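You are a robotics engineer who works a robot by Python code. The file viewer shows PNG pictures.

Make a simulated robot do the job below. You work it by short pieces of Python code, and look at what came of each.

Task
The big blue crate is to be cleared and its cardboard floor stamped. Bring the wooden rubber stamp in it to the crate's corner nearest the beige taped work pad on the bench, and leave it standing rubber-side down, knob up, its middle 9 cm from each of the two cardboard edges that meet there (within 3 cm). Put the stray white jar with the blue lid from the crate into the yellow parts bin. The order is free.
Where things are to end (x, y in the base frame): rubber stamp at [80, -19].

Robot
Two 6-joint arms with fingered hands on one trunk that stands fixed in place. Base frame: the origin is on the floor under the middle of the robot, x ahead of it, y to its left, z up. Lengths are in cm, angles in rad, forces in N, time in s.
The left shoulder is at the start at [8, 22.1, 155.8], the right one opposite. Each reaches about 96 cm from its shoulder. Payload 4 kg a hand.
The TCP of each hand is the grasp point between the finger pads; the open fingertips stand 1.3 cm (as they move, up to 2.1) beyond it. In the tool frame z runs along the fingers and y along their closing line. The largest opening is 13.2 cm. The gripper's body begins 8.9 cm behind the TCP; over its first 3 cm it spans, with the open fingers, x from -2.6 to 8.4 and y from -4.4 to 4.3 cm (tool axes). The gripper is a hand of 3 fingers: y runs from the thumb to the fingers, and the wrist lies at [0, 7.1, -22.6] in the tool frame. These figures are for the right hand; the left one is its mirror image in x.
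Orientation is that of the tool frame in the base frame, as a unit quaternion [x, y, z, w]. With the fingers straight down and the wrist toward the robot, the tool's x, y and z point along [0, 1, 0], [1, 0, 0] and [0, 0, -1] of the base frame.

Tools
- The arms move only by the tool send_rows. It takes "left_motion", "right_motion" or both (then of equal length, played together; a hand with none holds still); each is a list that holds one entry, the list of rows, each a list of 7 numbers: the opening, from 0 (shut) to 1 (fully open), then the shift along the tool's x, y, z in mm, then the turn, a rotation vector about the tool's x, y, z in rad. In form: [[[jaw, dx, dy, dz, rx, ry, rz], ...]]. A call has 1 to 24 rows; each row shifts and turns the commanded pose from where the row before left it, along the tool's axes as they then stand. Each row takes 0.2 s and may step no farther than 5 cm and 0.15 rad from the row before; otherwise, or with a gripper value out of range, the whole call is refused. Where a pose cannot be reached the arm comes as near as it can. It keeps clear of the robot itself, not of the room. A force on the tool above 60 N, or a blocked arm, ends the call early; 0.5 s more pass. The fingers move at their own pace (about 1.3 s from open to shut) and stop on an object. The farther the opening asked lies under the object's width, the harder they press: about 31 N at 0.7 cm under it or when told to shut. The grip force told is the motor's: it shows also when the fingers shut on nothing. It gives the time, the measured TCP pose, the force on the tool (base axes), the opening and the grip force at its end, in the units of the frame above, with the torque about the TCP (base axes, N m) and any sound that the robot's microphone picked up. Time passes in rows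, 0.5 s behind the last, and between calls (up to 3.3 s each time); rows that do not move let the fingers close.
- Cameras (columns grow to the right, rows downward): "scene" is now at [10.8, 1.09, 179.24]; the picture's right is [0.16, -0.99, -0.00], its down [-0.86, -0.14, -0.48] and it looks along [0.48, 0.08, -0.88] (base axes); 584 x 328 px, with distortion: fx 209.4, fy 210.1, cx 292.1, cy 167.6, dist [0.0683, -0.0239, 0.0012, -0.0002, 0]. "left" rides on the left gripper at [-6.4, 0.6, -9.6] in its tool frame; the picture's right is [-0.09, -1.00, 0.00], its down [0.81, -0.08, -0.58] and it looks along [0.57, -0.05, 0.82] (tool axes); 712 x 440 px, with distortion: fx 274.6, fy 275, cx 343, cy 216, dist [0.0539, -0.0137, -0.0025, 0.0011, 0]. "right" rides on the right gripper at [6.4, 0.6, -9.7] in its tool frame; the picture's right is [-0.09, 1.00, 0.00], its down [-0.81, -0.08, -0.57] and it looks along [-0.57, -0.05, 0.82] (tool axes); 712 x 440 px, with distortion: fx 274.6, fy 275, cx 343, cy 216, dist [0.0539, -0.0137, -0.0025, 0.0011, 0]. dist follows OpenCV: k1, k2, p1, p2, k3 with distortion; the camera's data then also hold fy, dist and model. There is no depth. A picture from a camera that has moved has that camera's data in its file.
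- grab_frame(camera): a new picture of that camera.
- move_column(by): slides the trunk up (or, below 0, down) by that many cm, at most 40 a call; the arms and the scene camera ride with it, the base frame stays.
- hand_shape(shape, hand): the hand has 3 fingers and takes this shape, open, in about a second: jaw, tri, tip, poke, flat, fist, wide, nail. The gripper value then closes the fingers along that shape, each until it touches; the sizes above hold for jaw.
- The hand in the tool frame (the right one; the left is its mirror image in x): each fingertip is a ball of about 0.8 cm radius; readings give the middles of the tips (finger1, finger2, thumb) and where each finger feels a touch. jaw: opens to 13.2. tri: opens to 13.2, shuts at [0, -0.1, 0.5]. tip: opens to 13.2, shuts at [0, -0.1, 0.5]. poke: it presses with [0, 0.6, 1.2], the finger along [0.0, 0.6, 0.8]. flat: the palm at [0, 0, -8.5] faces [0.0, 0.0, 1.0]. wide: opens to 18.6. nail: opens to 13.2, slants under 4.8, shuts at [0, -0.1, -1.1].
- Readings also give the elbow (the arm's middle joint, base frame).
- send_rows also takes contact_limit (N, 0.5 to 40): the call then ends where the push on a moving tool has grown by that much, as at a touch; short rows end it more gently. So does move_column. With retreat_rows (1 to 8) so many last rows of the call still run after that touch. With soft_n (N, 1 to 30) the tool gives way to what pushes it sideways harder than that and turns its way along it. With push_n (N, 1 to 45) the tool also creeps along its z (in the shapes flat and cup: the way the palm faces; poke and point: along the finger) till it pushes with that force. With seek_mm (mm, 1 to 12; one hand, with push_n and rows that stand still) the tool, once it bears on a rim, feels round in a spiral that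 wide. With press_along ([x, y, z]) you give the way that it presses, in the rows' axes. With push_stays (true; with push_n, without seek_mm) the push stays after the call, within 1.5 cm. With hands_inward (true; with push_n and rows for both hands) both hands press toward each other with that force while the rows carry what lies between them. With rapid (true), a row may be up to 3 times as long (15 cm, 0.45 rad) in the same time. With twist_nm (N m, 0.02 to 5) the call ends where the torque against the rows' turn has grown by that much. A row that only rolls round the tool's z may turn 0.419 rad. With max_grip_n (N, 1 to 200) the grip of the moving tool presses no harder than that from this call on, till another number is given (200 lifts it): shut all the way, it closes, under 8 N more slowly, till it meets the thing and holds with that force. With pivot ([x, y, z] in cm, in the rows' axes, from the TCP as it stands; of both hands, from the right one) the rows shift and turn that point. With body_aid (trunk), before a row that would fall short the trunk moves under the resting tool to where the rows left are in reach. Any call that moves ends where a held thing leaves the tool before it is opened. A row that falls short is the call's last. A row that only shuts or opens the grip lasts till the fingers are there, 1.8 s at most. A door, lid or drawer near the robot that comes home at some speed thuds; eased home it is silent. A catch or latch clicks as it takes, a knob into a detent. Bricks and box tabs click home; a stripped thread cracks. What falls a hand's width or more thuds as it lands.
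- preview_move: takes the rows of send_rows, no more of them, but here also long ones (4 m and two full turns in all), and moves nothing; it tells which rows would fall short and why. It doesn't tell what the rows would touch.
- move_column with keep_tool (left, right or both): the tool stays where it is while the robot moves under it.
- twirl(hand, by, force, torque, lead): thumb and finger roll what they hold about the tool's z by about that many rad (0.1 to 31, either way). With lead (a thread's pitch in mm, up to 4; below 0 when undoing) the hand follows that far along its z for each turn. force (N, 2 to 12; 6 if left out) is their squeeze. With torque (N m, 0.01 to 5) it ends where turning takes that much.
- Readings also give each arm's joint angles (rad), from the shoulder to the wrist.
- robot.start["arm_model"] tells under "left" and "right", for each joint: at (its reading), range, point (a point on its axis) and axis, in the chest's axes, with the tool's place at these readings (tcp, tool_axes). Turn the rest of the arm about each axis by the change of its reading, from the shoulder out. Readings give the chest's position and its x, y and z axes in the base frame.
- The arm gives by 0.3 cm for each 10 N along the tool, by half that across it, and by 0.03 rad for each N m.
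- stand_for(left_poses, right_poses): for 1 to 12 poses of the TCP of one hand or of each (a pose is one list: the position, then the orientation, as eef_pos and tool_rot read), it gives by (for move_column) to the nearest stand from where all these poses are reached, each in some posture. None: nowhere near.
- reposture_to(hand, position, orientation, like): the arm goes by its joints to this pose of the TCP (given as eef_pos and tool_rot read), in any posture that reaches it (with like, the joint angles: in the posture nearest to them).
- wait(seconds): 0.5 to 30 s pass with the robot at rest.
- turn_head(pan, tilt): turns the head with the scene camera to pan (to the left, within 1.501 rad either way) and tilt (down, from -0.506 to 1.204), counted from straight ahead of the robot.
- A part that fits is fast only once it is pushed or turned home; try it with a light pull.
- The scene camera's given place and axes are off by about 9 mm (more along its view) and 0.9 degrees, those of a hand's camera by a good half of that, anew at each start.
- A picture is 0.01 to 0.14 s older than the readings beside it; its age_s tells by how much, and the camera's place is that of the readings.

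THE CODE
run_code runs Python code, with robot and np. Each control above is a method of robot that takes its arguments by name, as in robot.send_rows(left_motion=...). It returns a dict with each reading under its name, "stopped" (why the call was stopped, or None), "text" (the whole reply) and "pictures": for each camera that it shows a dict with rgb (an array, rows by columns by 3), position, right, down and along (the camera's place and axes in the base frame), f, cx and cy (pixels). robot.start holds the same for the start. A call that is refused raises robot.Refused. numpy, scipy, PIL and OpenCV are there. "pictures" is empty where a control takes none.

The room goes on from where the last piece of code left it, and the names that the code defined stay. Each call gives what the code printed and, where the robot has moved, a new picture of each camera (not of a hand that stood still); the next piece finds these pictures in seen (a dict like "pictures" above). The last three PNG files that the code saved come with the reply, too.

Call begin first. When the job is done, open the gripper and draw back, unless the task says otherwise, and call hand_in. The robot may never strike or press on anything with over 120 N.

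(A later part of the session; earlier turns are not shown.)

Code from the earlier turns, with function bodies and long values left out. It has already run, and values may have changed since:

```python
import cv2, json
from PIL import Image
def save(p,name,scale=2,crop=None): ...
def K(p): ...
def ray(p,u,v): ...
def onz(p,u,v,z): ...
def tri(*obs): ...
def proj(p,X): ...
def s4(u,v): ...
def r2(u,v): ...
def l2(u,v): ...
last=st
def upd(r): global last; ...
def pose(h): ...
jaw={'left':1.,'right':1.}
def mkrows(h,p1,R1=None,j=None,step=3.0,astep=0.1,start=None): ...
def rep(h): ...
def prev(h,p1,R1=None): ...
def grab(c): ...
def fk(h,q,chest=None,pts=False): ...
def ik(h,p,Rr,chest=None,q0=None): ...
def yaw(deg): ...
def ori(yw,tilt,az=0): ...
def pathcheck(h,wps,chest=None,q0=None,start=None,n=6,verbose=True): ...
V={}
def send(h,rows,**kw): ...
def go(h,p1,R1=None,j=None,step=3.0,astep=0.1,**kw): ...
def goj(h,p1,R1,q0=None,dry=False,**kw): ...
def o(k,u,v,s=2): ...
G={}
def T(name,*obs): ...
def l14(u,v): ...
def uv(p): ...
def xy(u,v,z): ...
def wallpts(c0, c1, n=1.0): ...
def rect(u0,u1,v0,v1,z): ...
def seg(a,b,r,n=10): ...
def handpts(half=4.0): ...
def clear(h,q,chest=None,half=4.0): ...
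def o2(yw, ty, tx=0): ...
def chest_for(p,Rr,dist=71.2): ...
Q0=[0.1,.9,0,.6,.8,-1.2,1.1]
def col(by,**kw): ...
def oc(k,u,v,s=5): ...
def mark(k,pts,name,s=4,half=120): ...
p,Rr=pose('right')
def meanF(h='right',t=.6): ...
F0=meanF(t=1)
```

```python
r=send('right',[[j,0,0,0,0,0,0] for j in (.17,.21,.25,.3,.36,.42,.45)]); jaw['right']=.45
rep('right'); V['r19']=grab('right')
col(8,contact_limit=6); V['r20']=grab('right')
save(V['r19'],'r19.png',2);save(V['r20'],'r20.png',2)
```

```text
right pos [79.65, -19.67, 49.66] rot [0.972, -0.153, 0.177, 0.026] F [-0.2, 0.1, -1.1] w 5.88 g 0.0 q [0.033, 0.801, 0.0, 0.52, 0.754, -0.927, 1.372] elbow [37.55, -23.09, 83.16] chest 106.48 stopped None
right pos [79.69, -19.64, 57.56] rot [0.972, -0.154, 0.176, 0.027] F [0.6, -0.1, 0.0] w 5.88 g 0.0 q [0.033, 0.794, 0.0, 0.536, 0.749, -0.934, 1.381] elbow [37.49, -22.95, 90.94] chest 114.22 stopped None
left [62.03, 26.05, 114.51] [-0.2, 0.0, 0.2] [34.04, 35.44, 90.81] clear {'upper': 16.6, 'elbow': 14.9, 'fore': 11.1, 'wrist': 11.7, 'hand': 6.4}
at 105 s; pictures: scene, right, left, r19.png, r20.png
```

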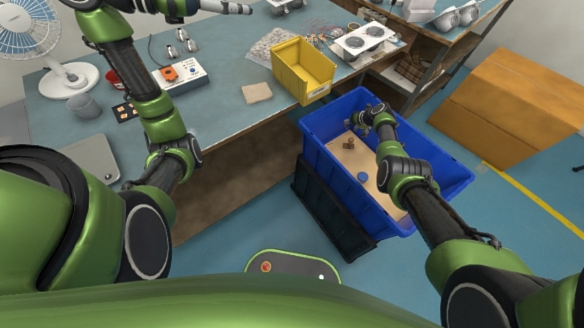

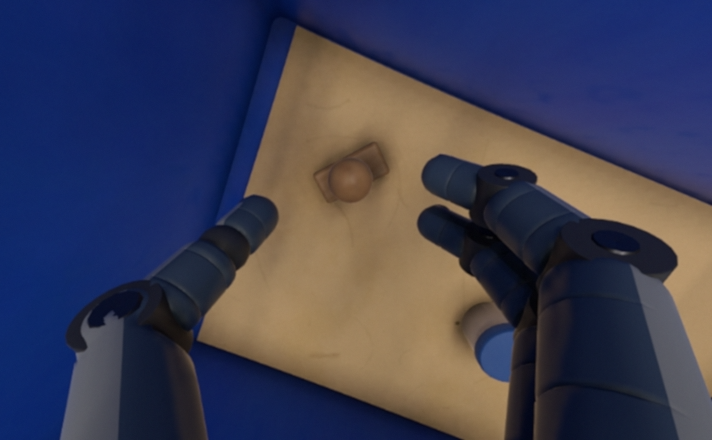

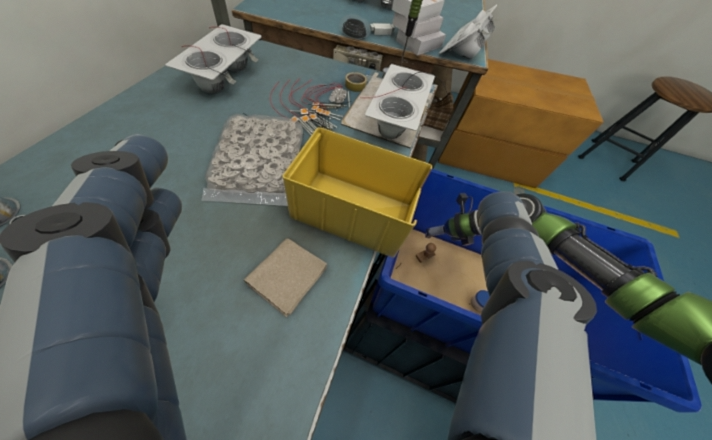

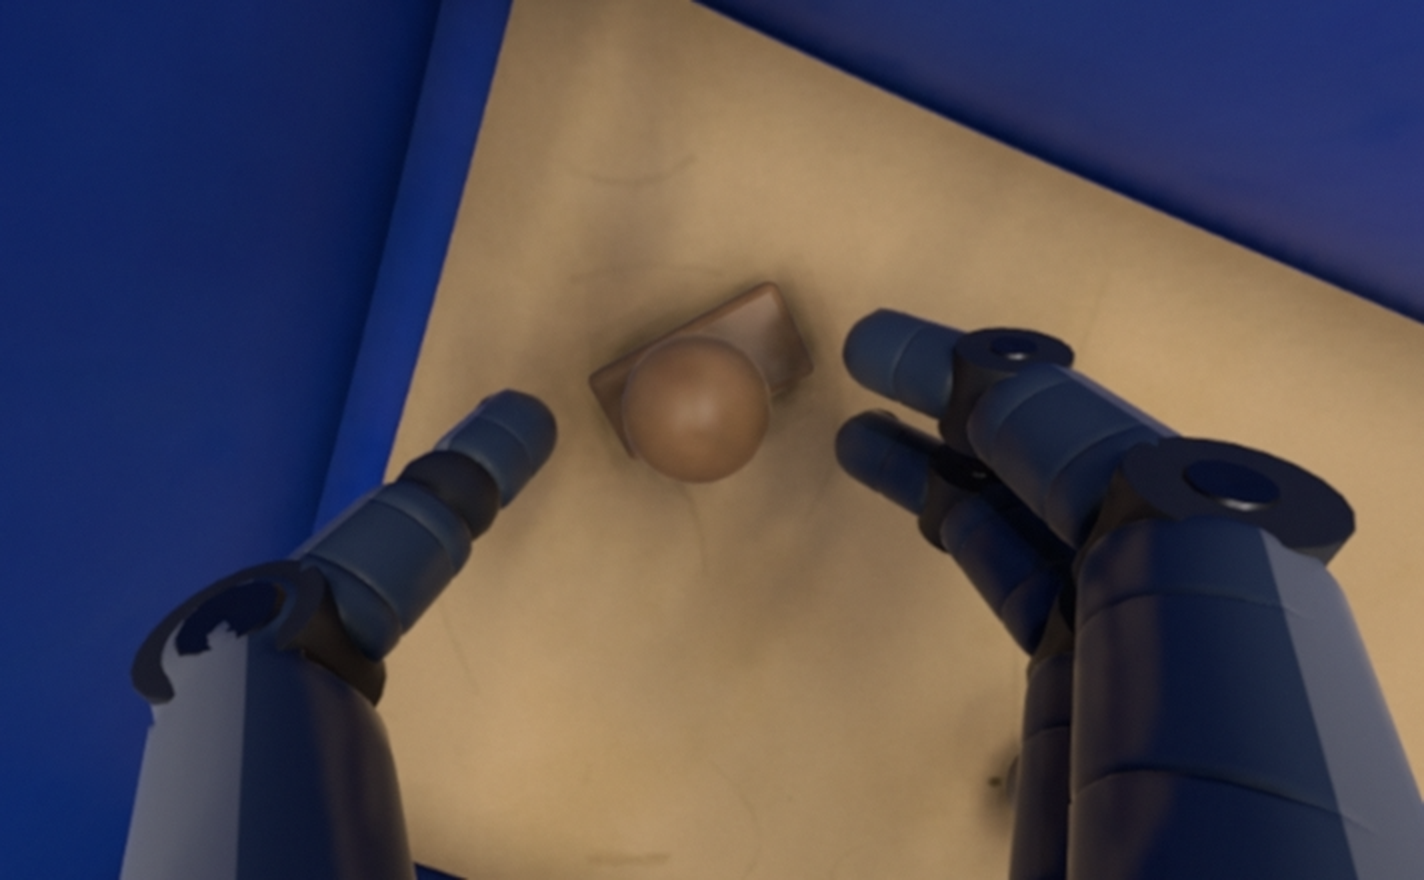

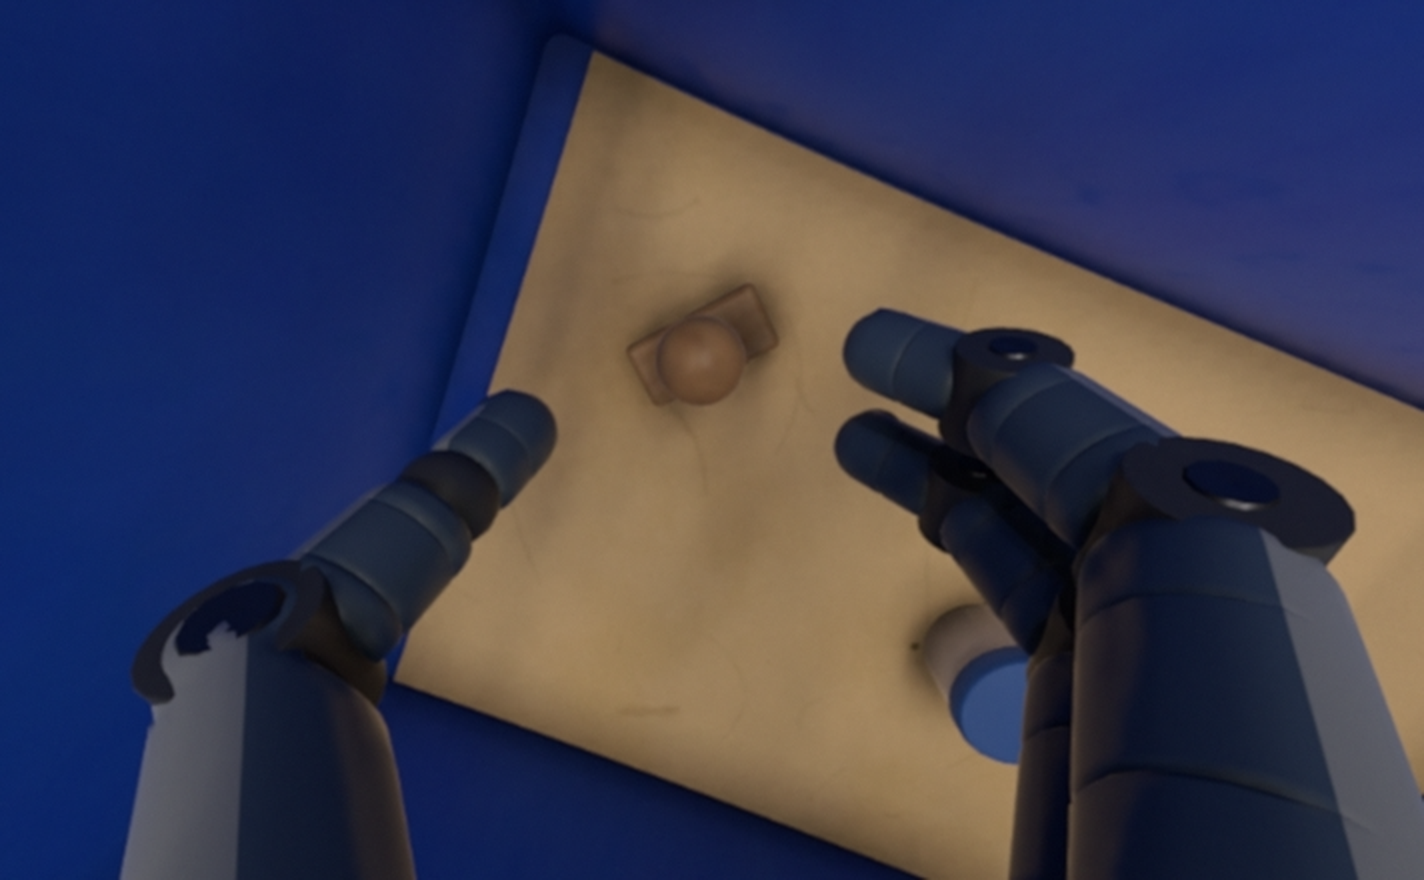

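```python
k=onz(*o('r20',702,361),49.4); Bc=onz(*o('r20',594,51),42.8); e1=onz(*o('r20',395,681),42.8)-Bc; e2=onz(*o('r20',1420,410),42.8)-Bc
e1/=np.linalg.norm(e1);e2/=np.linalg.norm(e2); print('stamp',k,(k-Bc)@e1,(k-Bc)@e2)
p,Rr=pose('right')
def intool(u,v,x):
    o_,d_=ray(V['r20'],u/2,v/2); o_=Rr.inv().apply(o_-p); d_=Rr.inv().apply(d_); return o_+d_*(x-o_[0])/d_[0]
print('PIP f',intool(1262,488,2.4),intool(1388,520,2.3),'DIP f',intool(1046,347,2.2),'thumb PIP',intool(205,625,1.2),intool(103,690,1.0))
def handpts(half=4.0):
    H=[]
    for x,sg in ((1.2,1),(-1.2,1),(0,-1)):
        kn=np.array([x,sg*(4.4+.3*half),-3.9])
        H+=seg(np.array([x,sg*half,.5]),kn,1.0,4)+seg(kn,np.array([x*1.2,sg*3.3,-9.5]),1.3,5)
    for y in (-2,0,2): H+=seg(np.array([0,y,-11]),np.array([0,y,-13]),2.8,2)
    for y in (-1,2): H+=[(np.array([7.2,y,-10.1]),1.3),(np.array([5,y,-10.1]),1.3)]
    H+=seg(np.array([0,1,-15.]),np.array([0,7.1,-22.6]),4.3,4)
    return H
res=[]
for yw in (-120,-128,-135,-142):
  for ty in (12,16,20):
    for tx in (4,8,12):
      for u in (64.5,66):
       for v in (53.1,54,54.8):
        P_=xy(u,v,79.2);Rr=o2(yw,ty,tx); c,d=chest_for(P_,Rr,70.6)
        if np.isnan(c): continue
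        q,e=ik('right',P_,Rr,c,[-.4,1.1,0,.6,.2,-.8,2.5]); cl=clear('right',q,c,4.3)
        res.append((min(cl.values()),yw,ty,tx,u,v,float(round(c,1)),float(round(d,1)),float(round(e,1)),q,cl['hand']))
for r in sorted(res,key=lambda r:-r[0])[:14]: print(r)
for yw in (-60,-75,-90,-105):
    P_=np.array([60.55,-26.7,46.3]);Rr=o2(yw,16,8); c,d=chest_for(P_,Rr,70.6); q,e=ik('right',P_,Rr,c,Q0); print(yw,c,q,clear('right',q,c,5))
```

```text
stamp [ 79.69 -19.79  49.4 ] 9.05539311384685 8.659570223669819
PIP f [ 2.4   5.41 -5.67] [ 2.3   6.14 -6.05] DIP f [ 2.2   5.28 -2.36] thumb PIP [ 1.2  -5.6  -5.58] [ 1.   -6.39 -6.2 ]
(1.2, -120, 20, 8, 66, 54, 104.0, 70.4, 0.0, array([-0.37,  1.21,  0.  ,  0.62,  0.35, -1.  ,  2.25]), 1.2)
(1.2, -142, 12, 12, 66, 53.1, 106.5, 70.2, 0.0, array([-0.4 ,  1.17,  0.  ,  0.62,  0.11, -0.88,  2.75]), 1.2)
(1.1, -128, 16, 12, 66, 53.1, 110.4, 69.7, 0.0, array([-0.37,  1.11,  0.  ,  0.62,  0.35, -0.85,  2.36]), 1.1)
(1.1, -142, 16, 12, 66, 54, 106.4, 70.2, 0.0, array([-0.41,  1.17,  0.  ,  0.62,  0.05, -0.85,  2.73]), 1.1)
(1.0, -120, 20, 12, 66, 54, 111.2, 69.5, 0.0, array([-0.35,  1.09,  0.  ,  0.62,  0.47, -0.87,  2.13]), 1.0)
(1.0, -135, 20, 12, 66, 54.8, 109.2, 69.8, 0.0, array([-0.39,  1.12,  0.  ,  0.62,  0.15, -0.8 ,  2.53]), 1.0)
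(0.9, -120, 16, 12, 66, 53.1, 108.4, 70.0, 0.0, array([-0.35,  1.14,  0.  ,  0.62,  0.48, -0.94,  2.19]), 0.9)
(0.9, -128, 20, 8, 66, 54, 103.3, 70.5, 0.0, array([-0.39,  1.22,  0.  ,  0.62,  0.2 , -0.97,  2.43]), 0.9)
(0.9, -128, 20, 12, 66, 54, 111.8, 69.3, 0.0, array([-0.38,  1.08,  0.  ,  0.62,  0.31, -0.79,  2.33]), 0.9)
(0.9, -135, 16, 12, 66, 54, 108.1, 70.0, 0.0, array([-0.38,  1.14,  0.  ,  0.62,  0.2 , -0.85,  2.54]), 0.9)
(0.8, -128, 20, 4, 64.5, 54, 106.3, 70.3, 0.0, array([-0.4 ,  1.18,  0.  ,  0.62,  0.15, -0.99,  2.46]), 0.8)
(0.8, -128, 20, 12, 66, 54.8, 110.0, 69.7, 0.0, array([-0.37,  1.11,  0.  ,  0.62,  0.31, -0.82,  2.33]), 0.8)
(0.8, -135, 12, 8, 64.5, 53.1, 108.3, 70.1, 0.0, array([-0.38,  1.16,  0.  ,  0.62,  0.21, -0.94,  2.6 ]), 0.8)
(0.8, -135, 12, 12, 66, 53.1, 106.8, 70.2, 0.0, array([-0.38,  1.17,  0.  ,  0.62,  0.25, -0.9 ,  2.57]), 0.8)
-60 110.72953850831234 [ 0.3   0.61  0.    0.62  0.71 -1.75  0.55] {'upper': 9.4, 'elbow': 6.3, 'fore': 2.5, 'wrist': 4.6, 'hand': 6.8}
-75 114.29384356981174 [ 0.31  0.54  0.    0.62  0.81 -1.54  0.68] {'upper': 12.2, 'elbow': 8.5, 'fore': 3.1, 'wrist': 7.1, 'hand': 8.8}
-90 117.46215235430122 [ 0.31  0.48  0.    0.61  0.91 -1.32  0.79] {'upper': 14.8, 'elbow': 10.6, 'fore': 3.1, 'wrist': 8.6, 'hand': 9.4}
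-105 120.10654409404953 [ 0.28  0.42  0.    0.61  1.01 -1.08  0.89] {'upper': 17.2, 'elbow': 12.6, 'fore': 3.0, 'wrist': 8.2, 'hand': 9.6}
at 105 s; pictures: none, as the robot has not moved
```

```python
col(17)
RJ=o2(-90,16,8); JC=np.array([60.55,-26.7,45.6])
PJ=JC-RJ.apply([0,0,.5])
c,d=chest_for(PJ,RJ,71.1); ch=last['chest position'][2]
tgt=np.array([PJ[0],PJ[1],ch-(c-PJ[2])]); print(PJ,c,tgt)
q=pathcheck('right',[(tgt,RJ)]); print(clear('right',q,c,5))
go('right',tgt,RJ,j=.68,step=1.5,astep=.06)
V['r21']=grab('right')
col(52.5-last['right_eef_pos'][2],contact_limit=6)
V['r22']=grab('right'); mark('r22',[(G['lid'],2.65)],'r.png',3,160)
```

```text
right pos [79.63, -19.66, 74.64] rot [0.972, -0.154, 0.176, 0.027] F [0.0, -0.1, 0.6] w 5.88 g 0.0 q [0.033, 0.792, 0.0, 0.536, 0.75, -0.932, 1.379] elbow [37.44, -23.18, 107.76] chest 131.29 stopped None
left [62.0, 26.07, 131.52] [0.4, 0.1, 0.9] [33.92, 35.3, 107.66] clear {'upper': 33.4, 'elbow': 31.9, 'fore': 21.4, 'wrist': 19.1, 'hand': 9.3}
[ 60.41 -26.77  46.08] 118.13782654112774 [ 60.41 -26.77  59.23]
[ 60.41 -26.77  59.23] [np.float64(0.0), np.float64(0.0), np.float64(0.0), np.float64(0.0), np.float64(0.0), np.float64(0.0)] [ 0.31  0.5   0.    0.54  0.92 -1.29  0.74] elb [ 28.26 -28.46 100.31] wr [ 54.52 -36.91  79.76]
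{'upper': 15.5, 'elbow': 11.6, 'fore': 3.8, 'wrist': 8.4, 'hand': 9.3}
right pos [60.35, -26.77, 59.04] rot [0.988, 0.008, 0.135, -0.071] F [0.0, -0.1, -0.4] w 9.0 g 0.0 q [0.312, 0.476, 0.0, 0.588, 0.916, -1.306, 0.768] elbow [27.63, -28.56, 99.81] chest 131.27 stopped None
right pos [60.25, -26.82, 52.6] rot [0.988, 0.007, 0.134, -0.071] F [-0.2, 0.9, 0.0] w 9.0 g 0.2 q [0.312, 0.482, 0.0, 0.572, 0.918, -1.3, 0.763] elbow [27.88, -28.48, 93.64] chest 124.91 stopped None
left [61.96, 26.07, 124.95] [-0.2, 0.3, 0.4] [34.0, 35.52, 100.96] clear {'upper': 21.8, 'elbow': 18.0, 'fore': 9.5, 'wrist': 8.7, 'hand': 9.1}
at 116 s; pictures: scene, right, left, r.png
```

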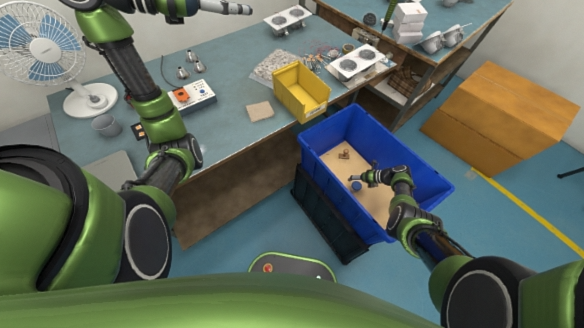

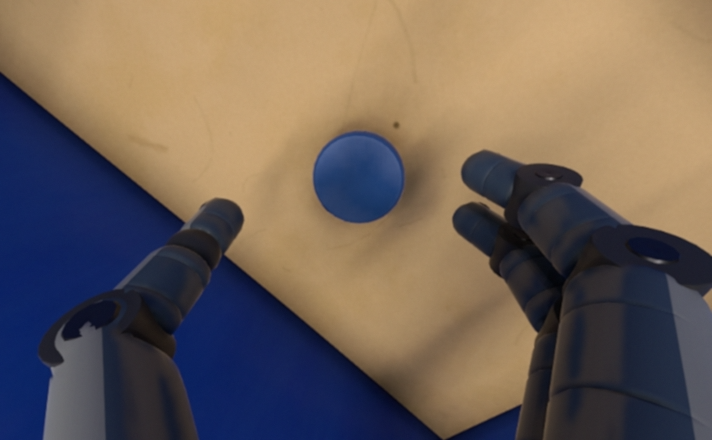

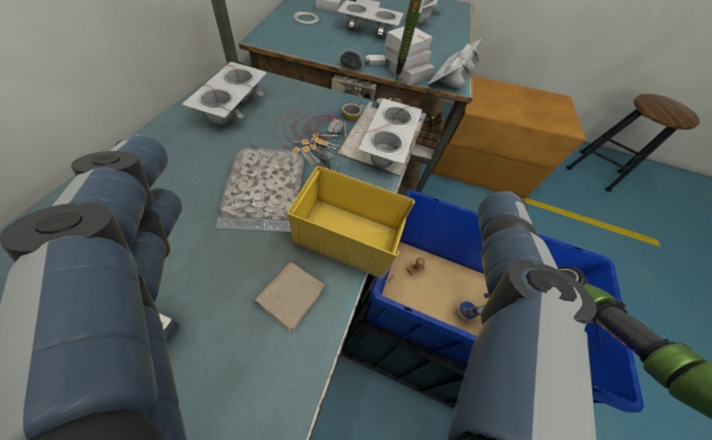

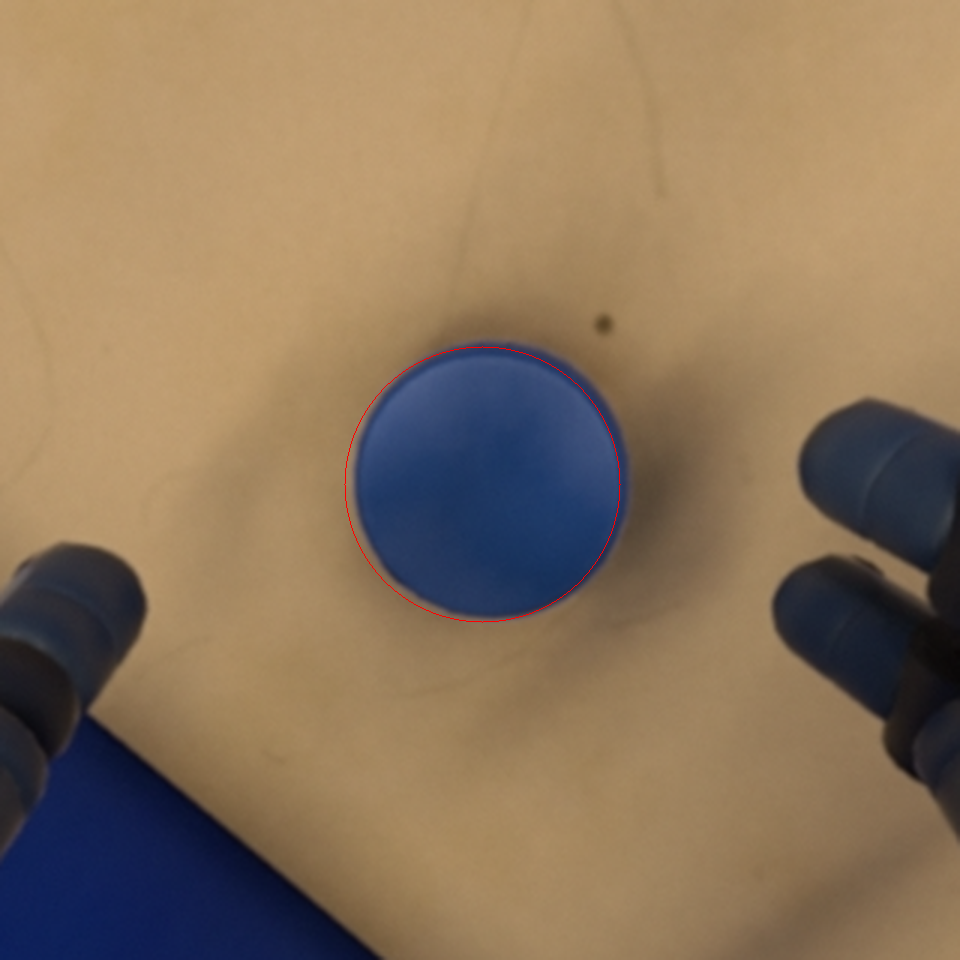

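```python
lc=onz(*oc('r22',490,486,3),47.9); print(lc)
JC=np.array([lc[0],lc[1],45.6]); PJ=JC-RJ.apply([0,0,.5])
p,_=pose('right'); go('right',[PJ[0]+.08,PJ[1],p[2]-.3],RJ,step=.5)
col(PJ[2]-last['right_eef_pos'][2],contact_limit=5)
V['r23']=grab('right'); mark('r23',[(lc,2.65)],'r.png',3,160)
p,Rr=pose('right'); print(Rr.inv().apply(JC-p), last['right_fingertips'])
```

```text
[ 60.5  -26.82  47.9 ]
right pos [60.5, -26.78, 52.34] rot [0.988, 0.012, 0.139, -0.072] F [-0.8, 0.4, -0.5] w 9.0 g 0.0 q [0.312, 0.504, 0.0, 0.529, 0.927, -1.288, 0.73] elbow [28.4, -28.72, 93.52] chest 124.79 stopped None
right pos [60.52, -26.82, 45.92] rot [0.988, 0.012, 0.139, -0.072] F [-0.5, -0.2, 0.5] w 9.0 g 0.0 q [0.312, 0.51, 0.0, 0.515, 0.927, -1.285, 0.723] elbow [28.56, -28.77, 87.69] chest 118.47 stopped None
left [61.99, 26.0, 118.84] [0.0, 0.9, -0.4] [34.08, 35.19, 94.71] clear {'upper': 15.9, 'elbow': 12.1, 'fore': 4.0, 'wrist': 8.2, 'hand': 9.0}
[-0.11  0.04  0.3 ] [[1.27, 5.36, 0.51], [-1.22, 5.19, 0.49], [0.01, -5.41, 0.37]]
at 122 s; pictures: scene, right, left, r.png
```

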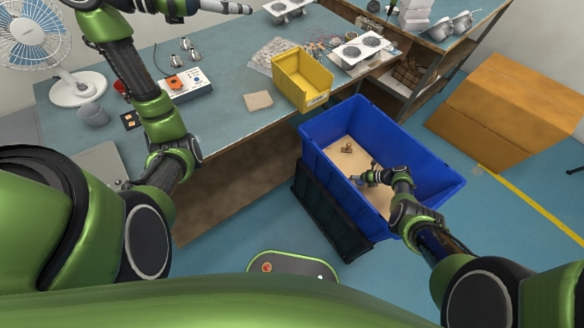

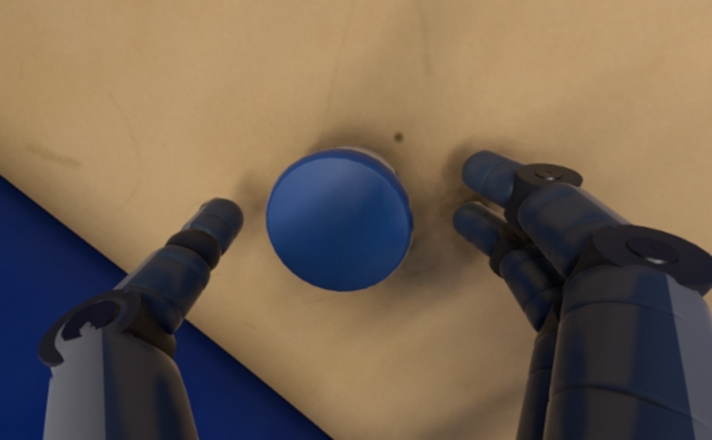

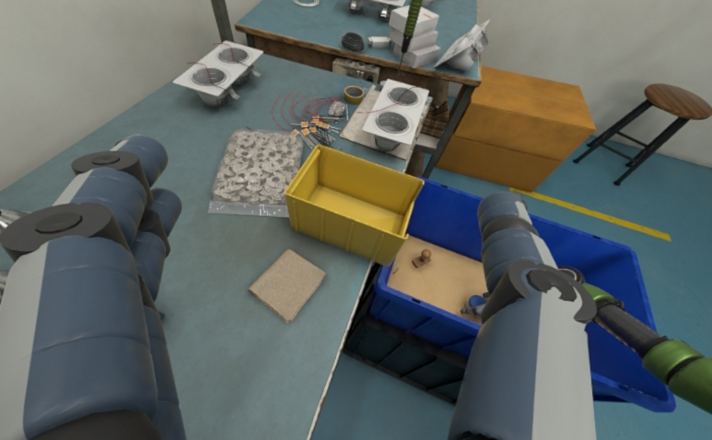

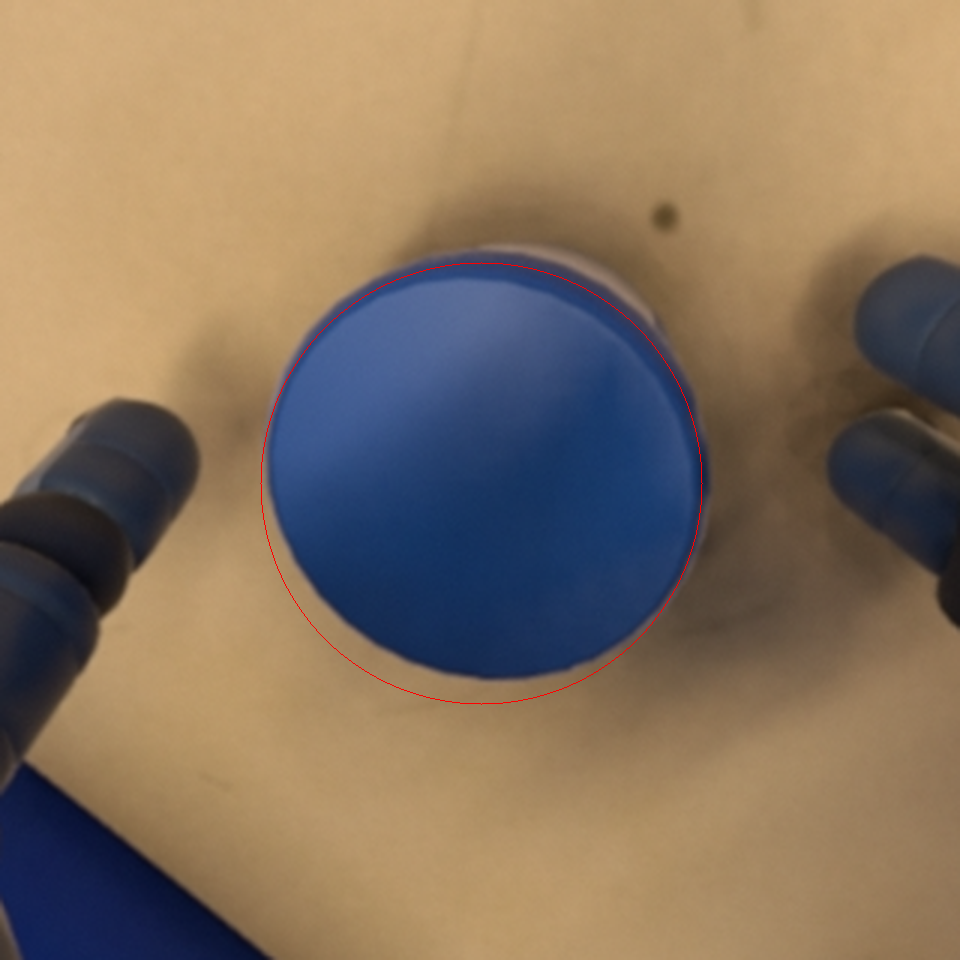

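```python
r=send('right',[[0,0,0,0,0,0,0]]*3,max_grip_n=14); jaw['right']=0
rep('right'); print(last.get('right_touch'),last['right_fingertips'])
ZJ=last['right_eef_pos'][2]
V['r24']=grab('right')
col(5); print(meanF(t=1),last.get('right_touch'),last['right_fingertips'])
V['r25']=grab('right')
save(V['r24'],'a.png',3,(180,70,520,370));save(V['r25'],'b.png',3,(180,70,520,370))
```

```text
right pos [60.53, -26.84, 45.92] rot [0.988, 0.012, 0.139, -0.071] F [0.1, -0.2, -0.2] w 4.12 g 14.1 q [0.312, 0.51, 0.0, 0.515, 0.927, -1.283, 0.723] elbow [28.56, -28.77, 87.69] chest 118.47 stopped None
[[0.93, 2.05, 0.41], [-1.06, 2.11, 0.59], [0.0, -2.64, -0.15]] [[1.25, 2.46, 0.56], [-1.22, 2.65, 0.5], [-0.09, -3.11, 0.33]]
right pos [60.4, -26.77, 51.12] rot [0.988, 0.012, 0.139, -0.072] F [-0.3, 0.0, -1.6] w 4.11 g 14.1 q [0.312, 0.501, 0.0, 0.532, 0.927, -1.288, 0.731] elbow [28.25, -28.57, 92.52] chest 123.54 stopped None
left [62.13, 26.04, 123.71] [-0.7, -0.2, 0.5] [34.26, 35.39, 99.67] clear {'upper': 20.6, 'elbow': 16.9, 'fore': 8.5, 'wrist': 8.6, 'hand': 9.8}
[ 0.15  0.21 -1.19] [[0.88, 1.98, 0.54], [-0.96, 2.11, 0.61], [-0.03, -2.73, -0.03]] [[1.16, 2.42, 0.55], [-1.2, 2.56, 0.53], [-0.09, -3.11, 0.33]]
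at 127 s; pictures: scene, right, left, a.png, b.png
```

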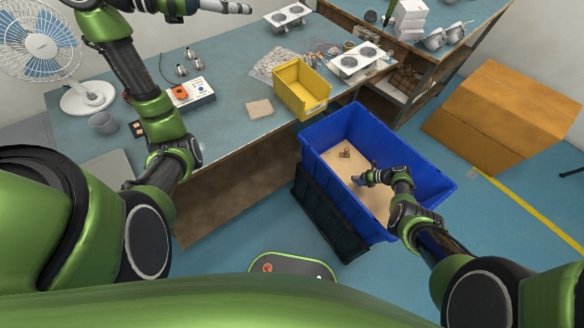

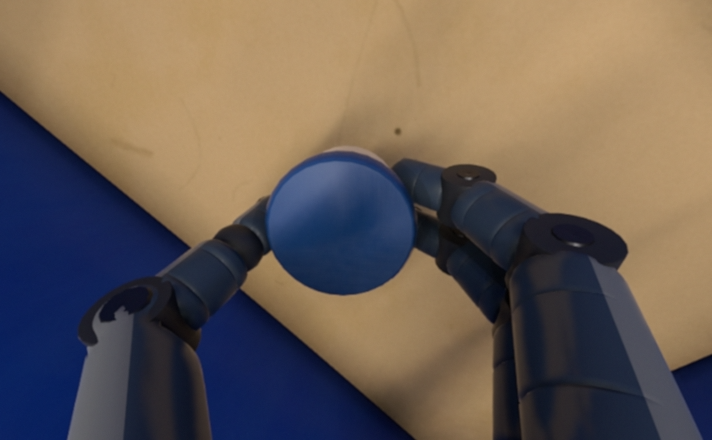

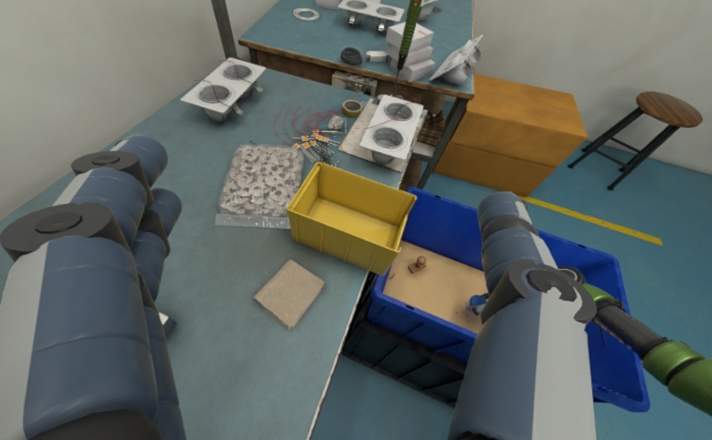

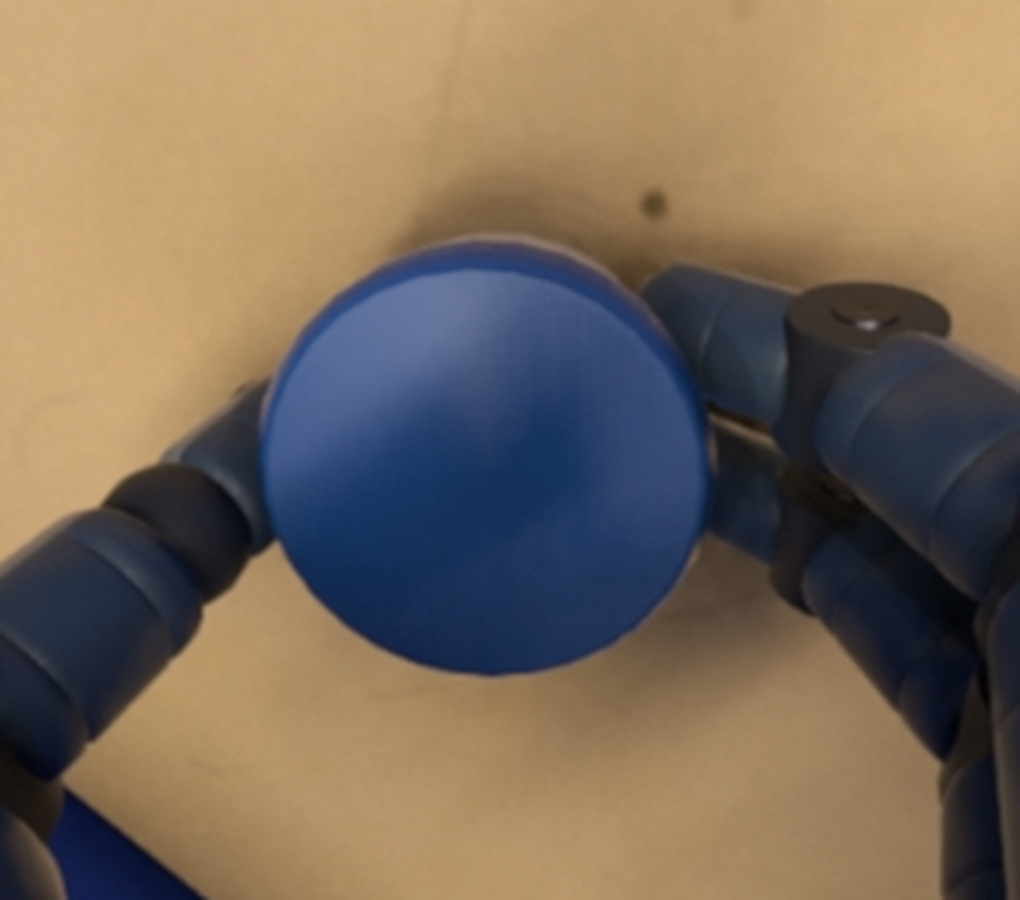

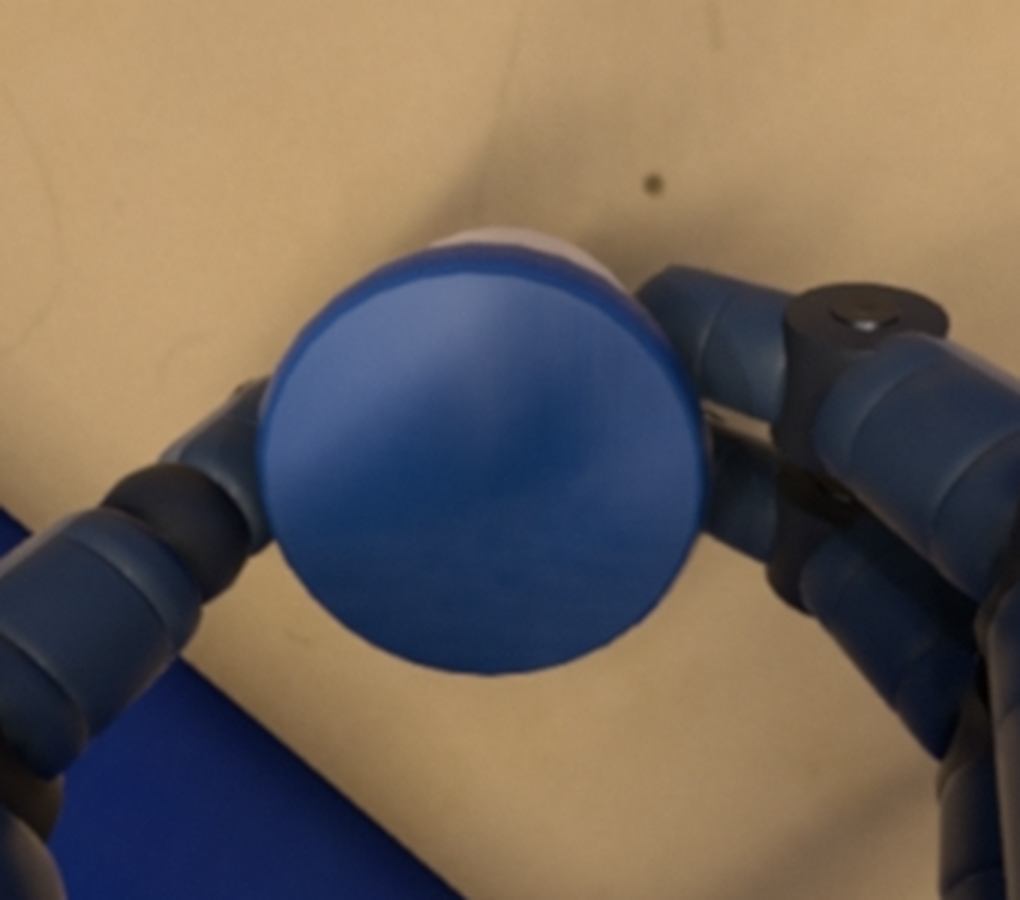

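```python
col(24)
RB=o2(-128,16,8); PB=xy(65.3,53.4,79.2)
c,d=chest_for(PB,RB,70.7); ch=last['chest position'][2]
tgt=np.array([PB[0],PB[1],ch-(c-PB[2])]); print(c,d,tgt)
q=pathcheck('right',[(tgt,RB)],n=10); print(clear('right',q,c,4))
prev('right',tgt,RB)
```

```text
right pos [60.6, -26.87, 74.95] rot [0.988, 0.012, 0.139, -0.072] F [0.5, 0.6, -0.7] w 4.11 g 14.2 q [0.312, 0.501, 0.0, 0.532, 0.925, -1.29, 0.73] elbow [28.26, -28.9, 116.39] chest 147.37 stopped None
left [62.08, 25.91, 147.73] [0.2, -0.1, -0.3] [33.85, 35.48, 123.7] clear {'upper': 43.8, 'elbow': 40.6, 'fore': 26.4, 'wrist': 24.1, 'hand': 14.4}
108.63489229894103 70.14117069046114 [ 83.93   8.41 117.94]
[ 83.93   8.41 117.94] [np.float64(0.0), np.float64(0.0), np.float64(0.0), np.float64(0.0), np.float64(0.0), np.float64(0.0), np.float64(0.0), np.float64(0.0), np.float64(0.0), np.float64(0.0)] [-0.38  1.16  0.    0.6   0.27 -0.93  2.42] elb [ 41.2   -8.71 135.76] wr [ 73.05   4.04 138.46]
{'upper': 22.4, 'elbow': 22.3, 'fore': 6.9, 'wrist': 4.6, 'hand': 1.3}
every row is in reach
right fingertips at the last pose, as now bent (base frame): [[83.4, 5.9, 117.5], [81.5, 7.2, 116.8], [85.6, 11.1, 118.1]]
at 131 s; pictures: scene, right, left
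```

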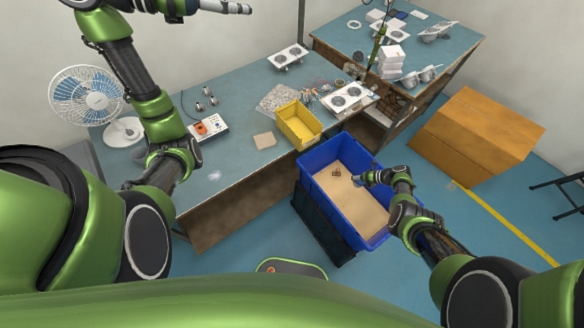

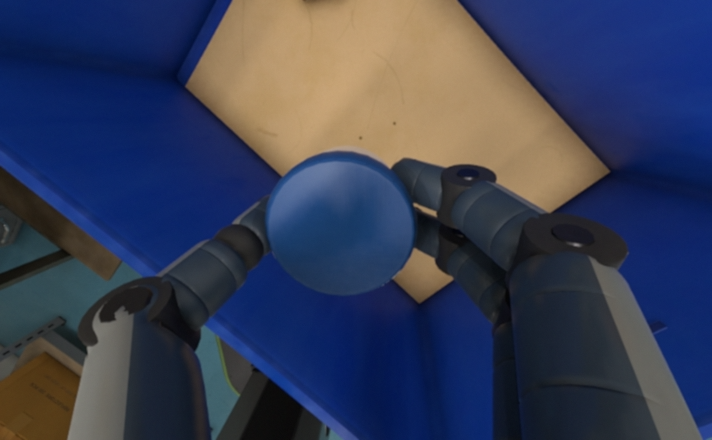

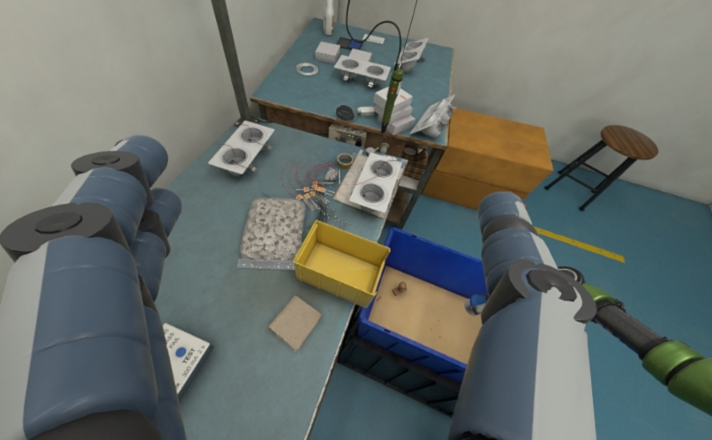

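```python
go('right',tgt,RB,step=1.8,astep=.05)
V['r26']=grab('right')
col(-14); V['r27']=grab('right')
col(95-last['right_eef_pos'][2],contact_limit=5); V['r28']=grab('right'); V['l4']=grab('left')
def over(k,name,s=2):
    p=V[k]; im=cv2.resize(p['rgb'],None,fx=s,fy=s,interpolation=cv2.INTER_CUBIC)
    for n in ('btBR','btBL','btFL','btFR','lipR','lipL'):
        c_=proj(p,G[n])[0]; cv2.circle(im,(int((c_[0]+.5)*s),int((c_[1]+.5)*s)),4,(255,0,0),1)
    Image.fromarray(im).save(name)
over('r27','a.png');over('r28','b.png');over('l4','c.png')
```

```text
right pos [83.76, 8.52, 117.92] rot [0.936, -0.313, 0.159, -0.019] F [0.3, -0.5, -0.5] w 4.12 g 13.7 q [-0.387, 1.103, 0.0, 0.719, 0.248, -0.976, 2.447] elbow [40.44, -8.94, 133.73] chest 147.35 stopped None
right pos [83.52, 8.5, 104.04] rot [0.937, -0.312, 0.157, -0.018] F [-0.8, -0.8, -1.2] w 4.12 g 14.0 q [-0.387, 1.107, 0.0, 0.707, 0.248, -0.972, 2.447] elbow [40.62, -8.7, 120.01] chest 133.63 stopped None
left [61.96, 26.16, 133.88] [0.0, 0.2, 0.0] [33.94, 35.65, 109.75] clear {'upper': 44.3, 'elbow': 40.3, 'fore': 31.1, 'wrist': 29.6, 'hand': 14.5}
right pos [83.65, 8.51, 94.92] rot [0.937, -0.312, 0.157, -0.018] F [-0.1, 0.7, -0.9] w 4.14 g 13.8 q [-0.387, 1.11, 0.0, 0.7, 0.25, -0.967, 2.443] elbow [40.82, -8.56, 111.31] chest 124.61 stopped None
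left [61.9, 26.22, 124.71] [0.5, -1.2, 0.0] [34.11, 35.51, 100.69] clear {'upper': 36.5, 'elbow': 34.9, 'fore': 22.4, 'wrist': 20.5, 'hand': 6.9}
at 149 s; pictures: scene, right, left, a.png, b.png, c.png
```

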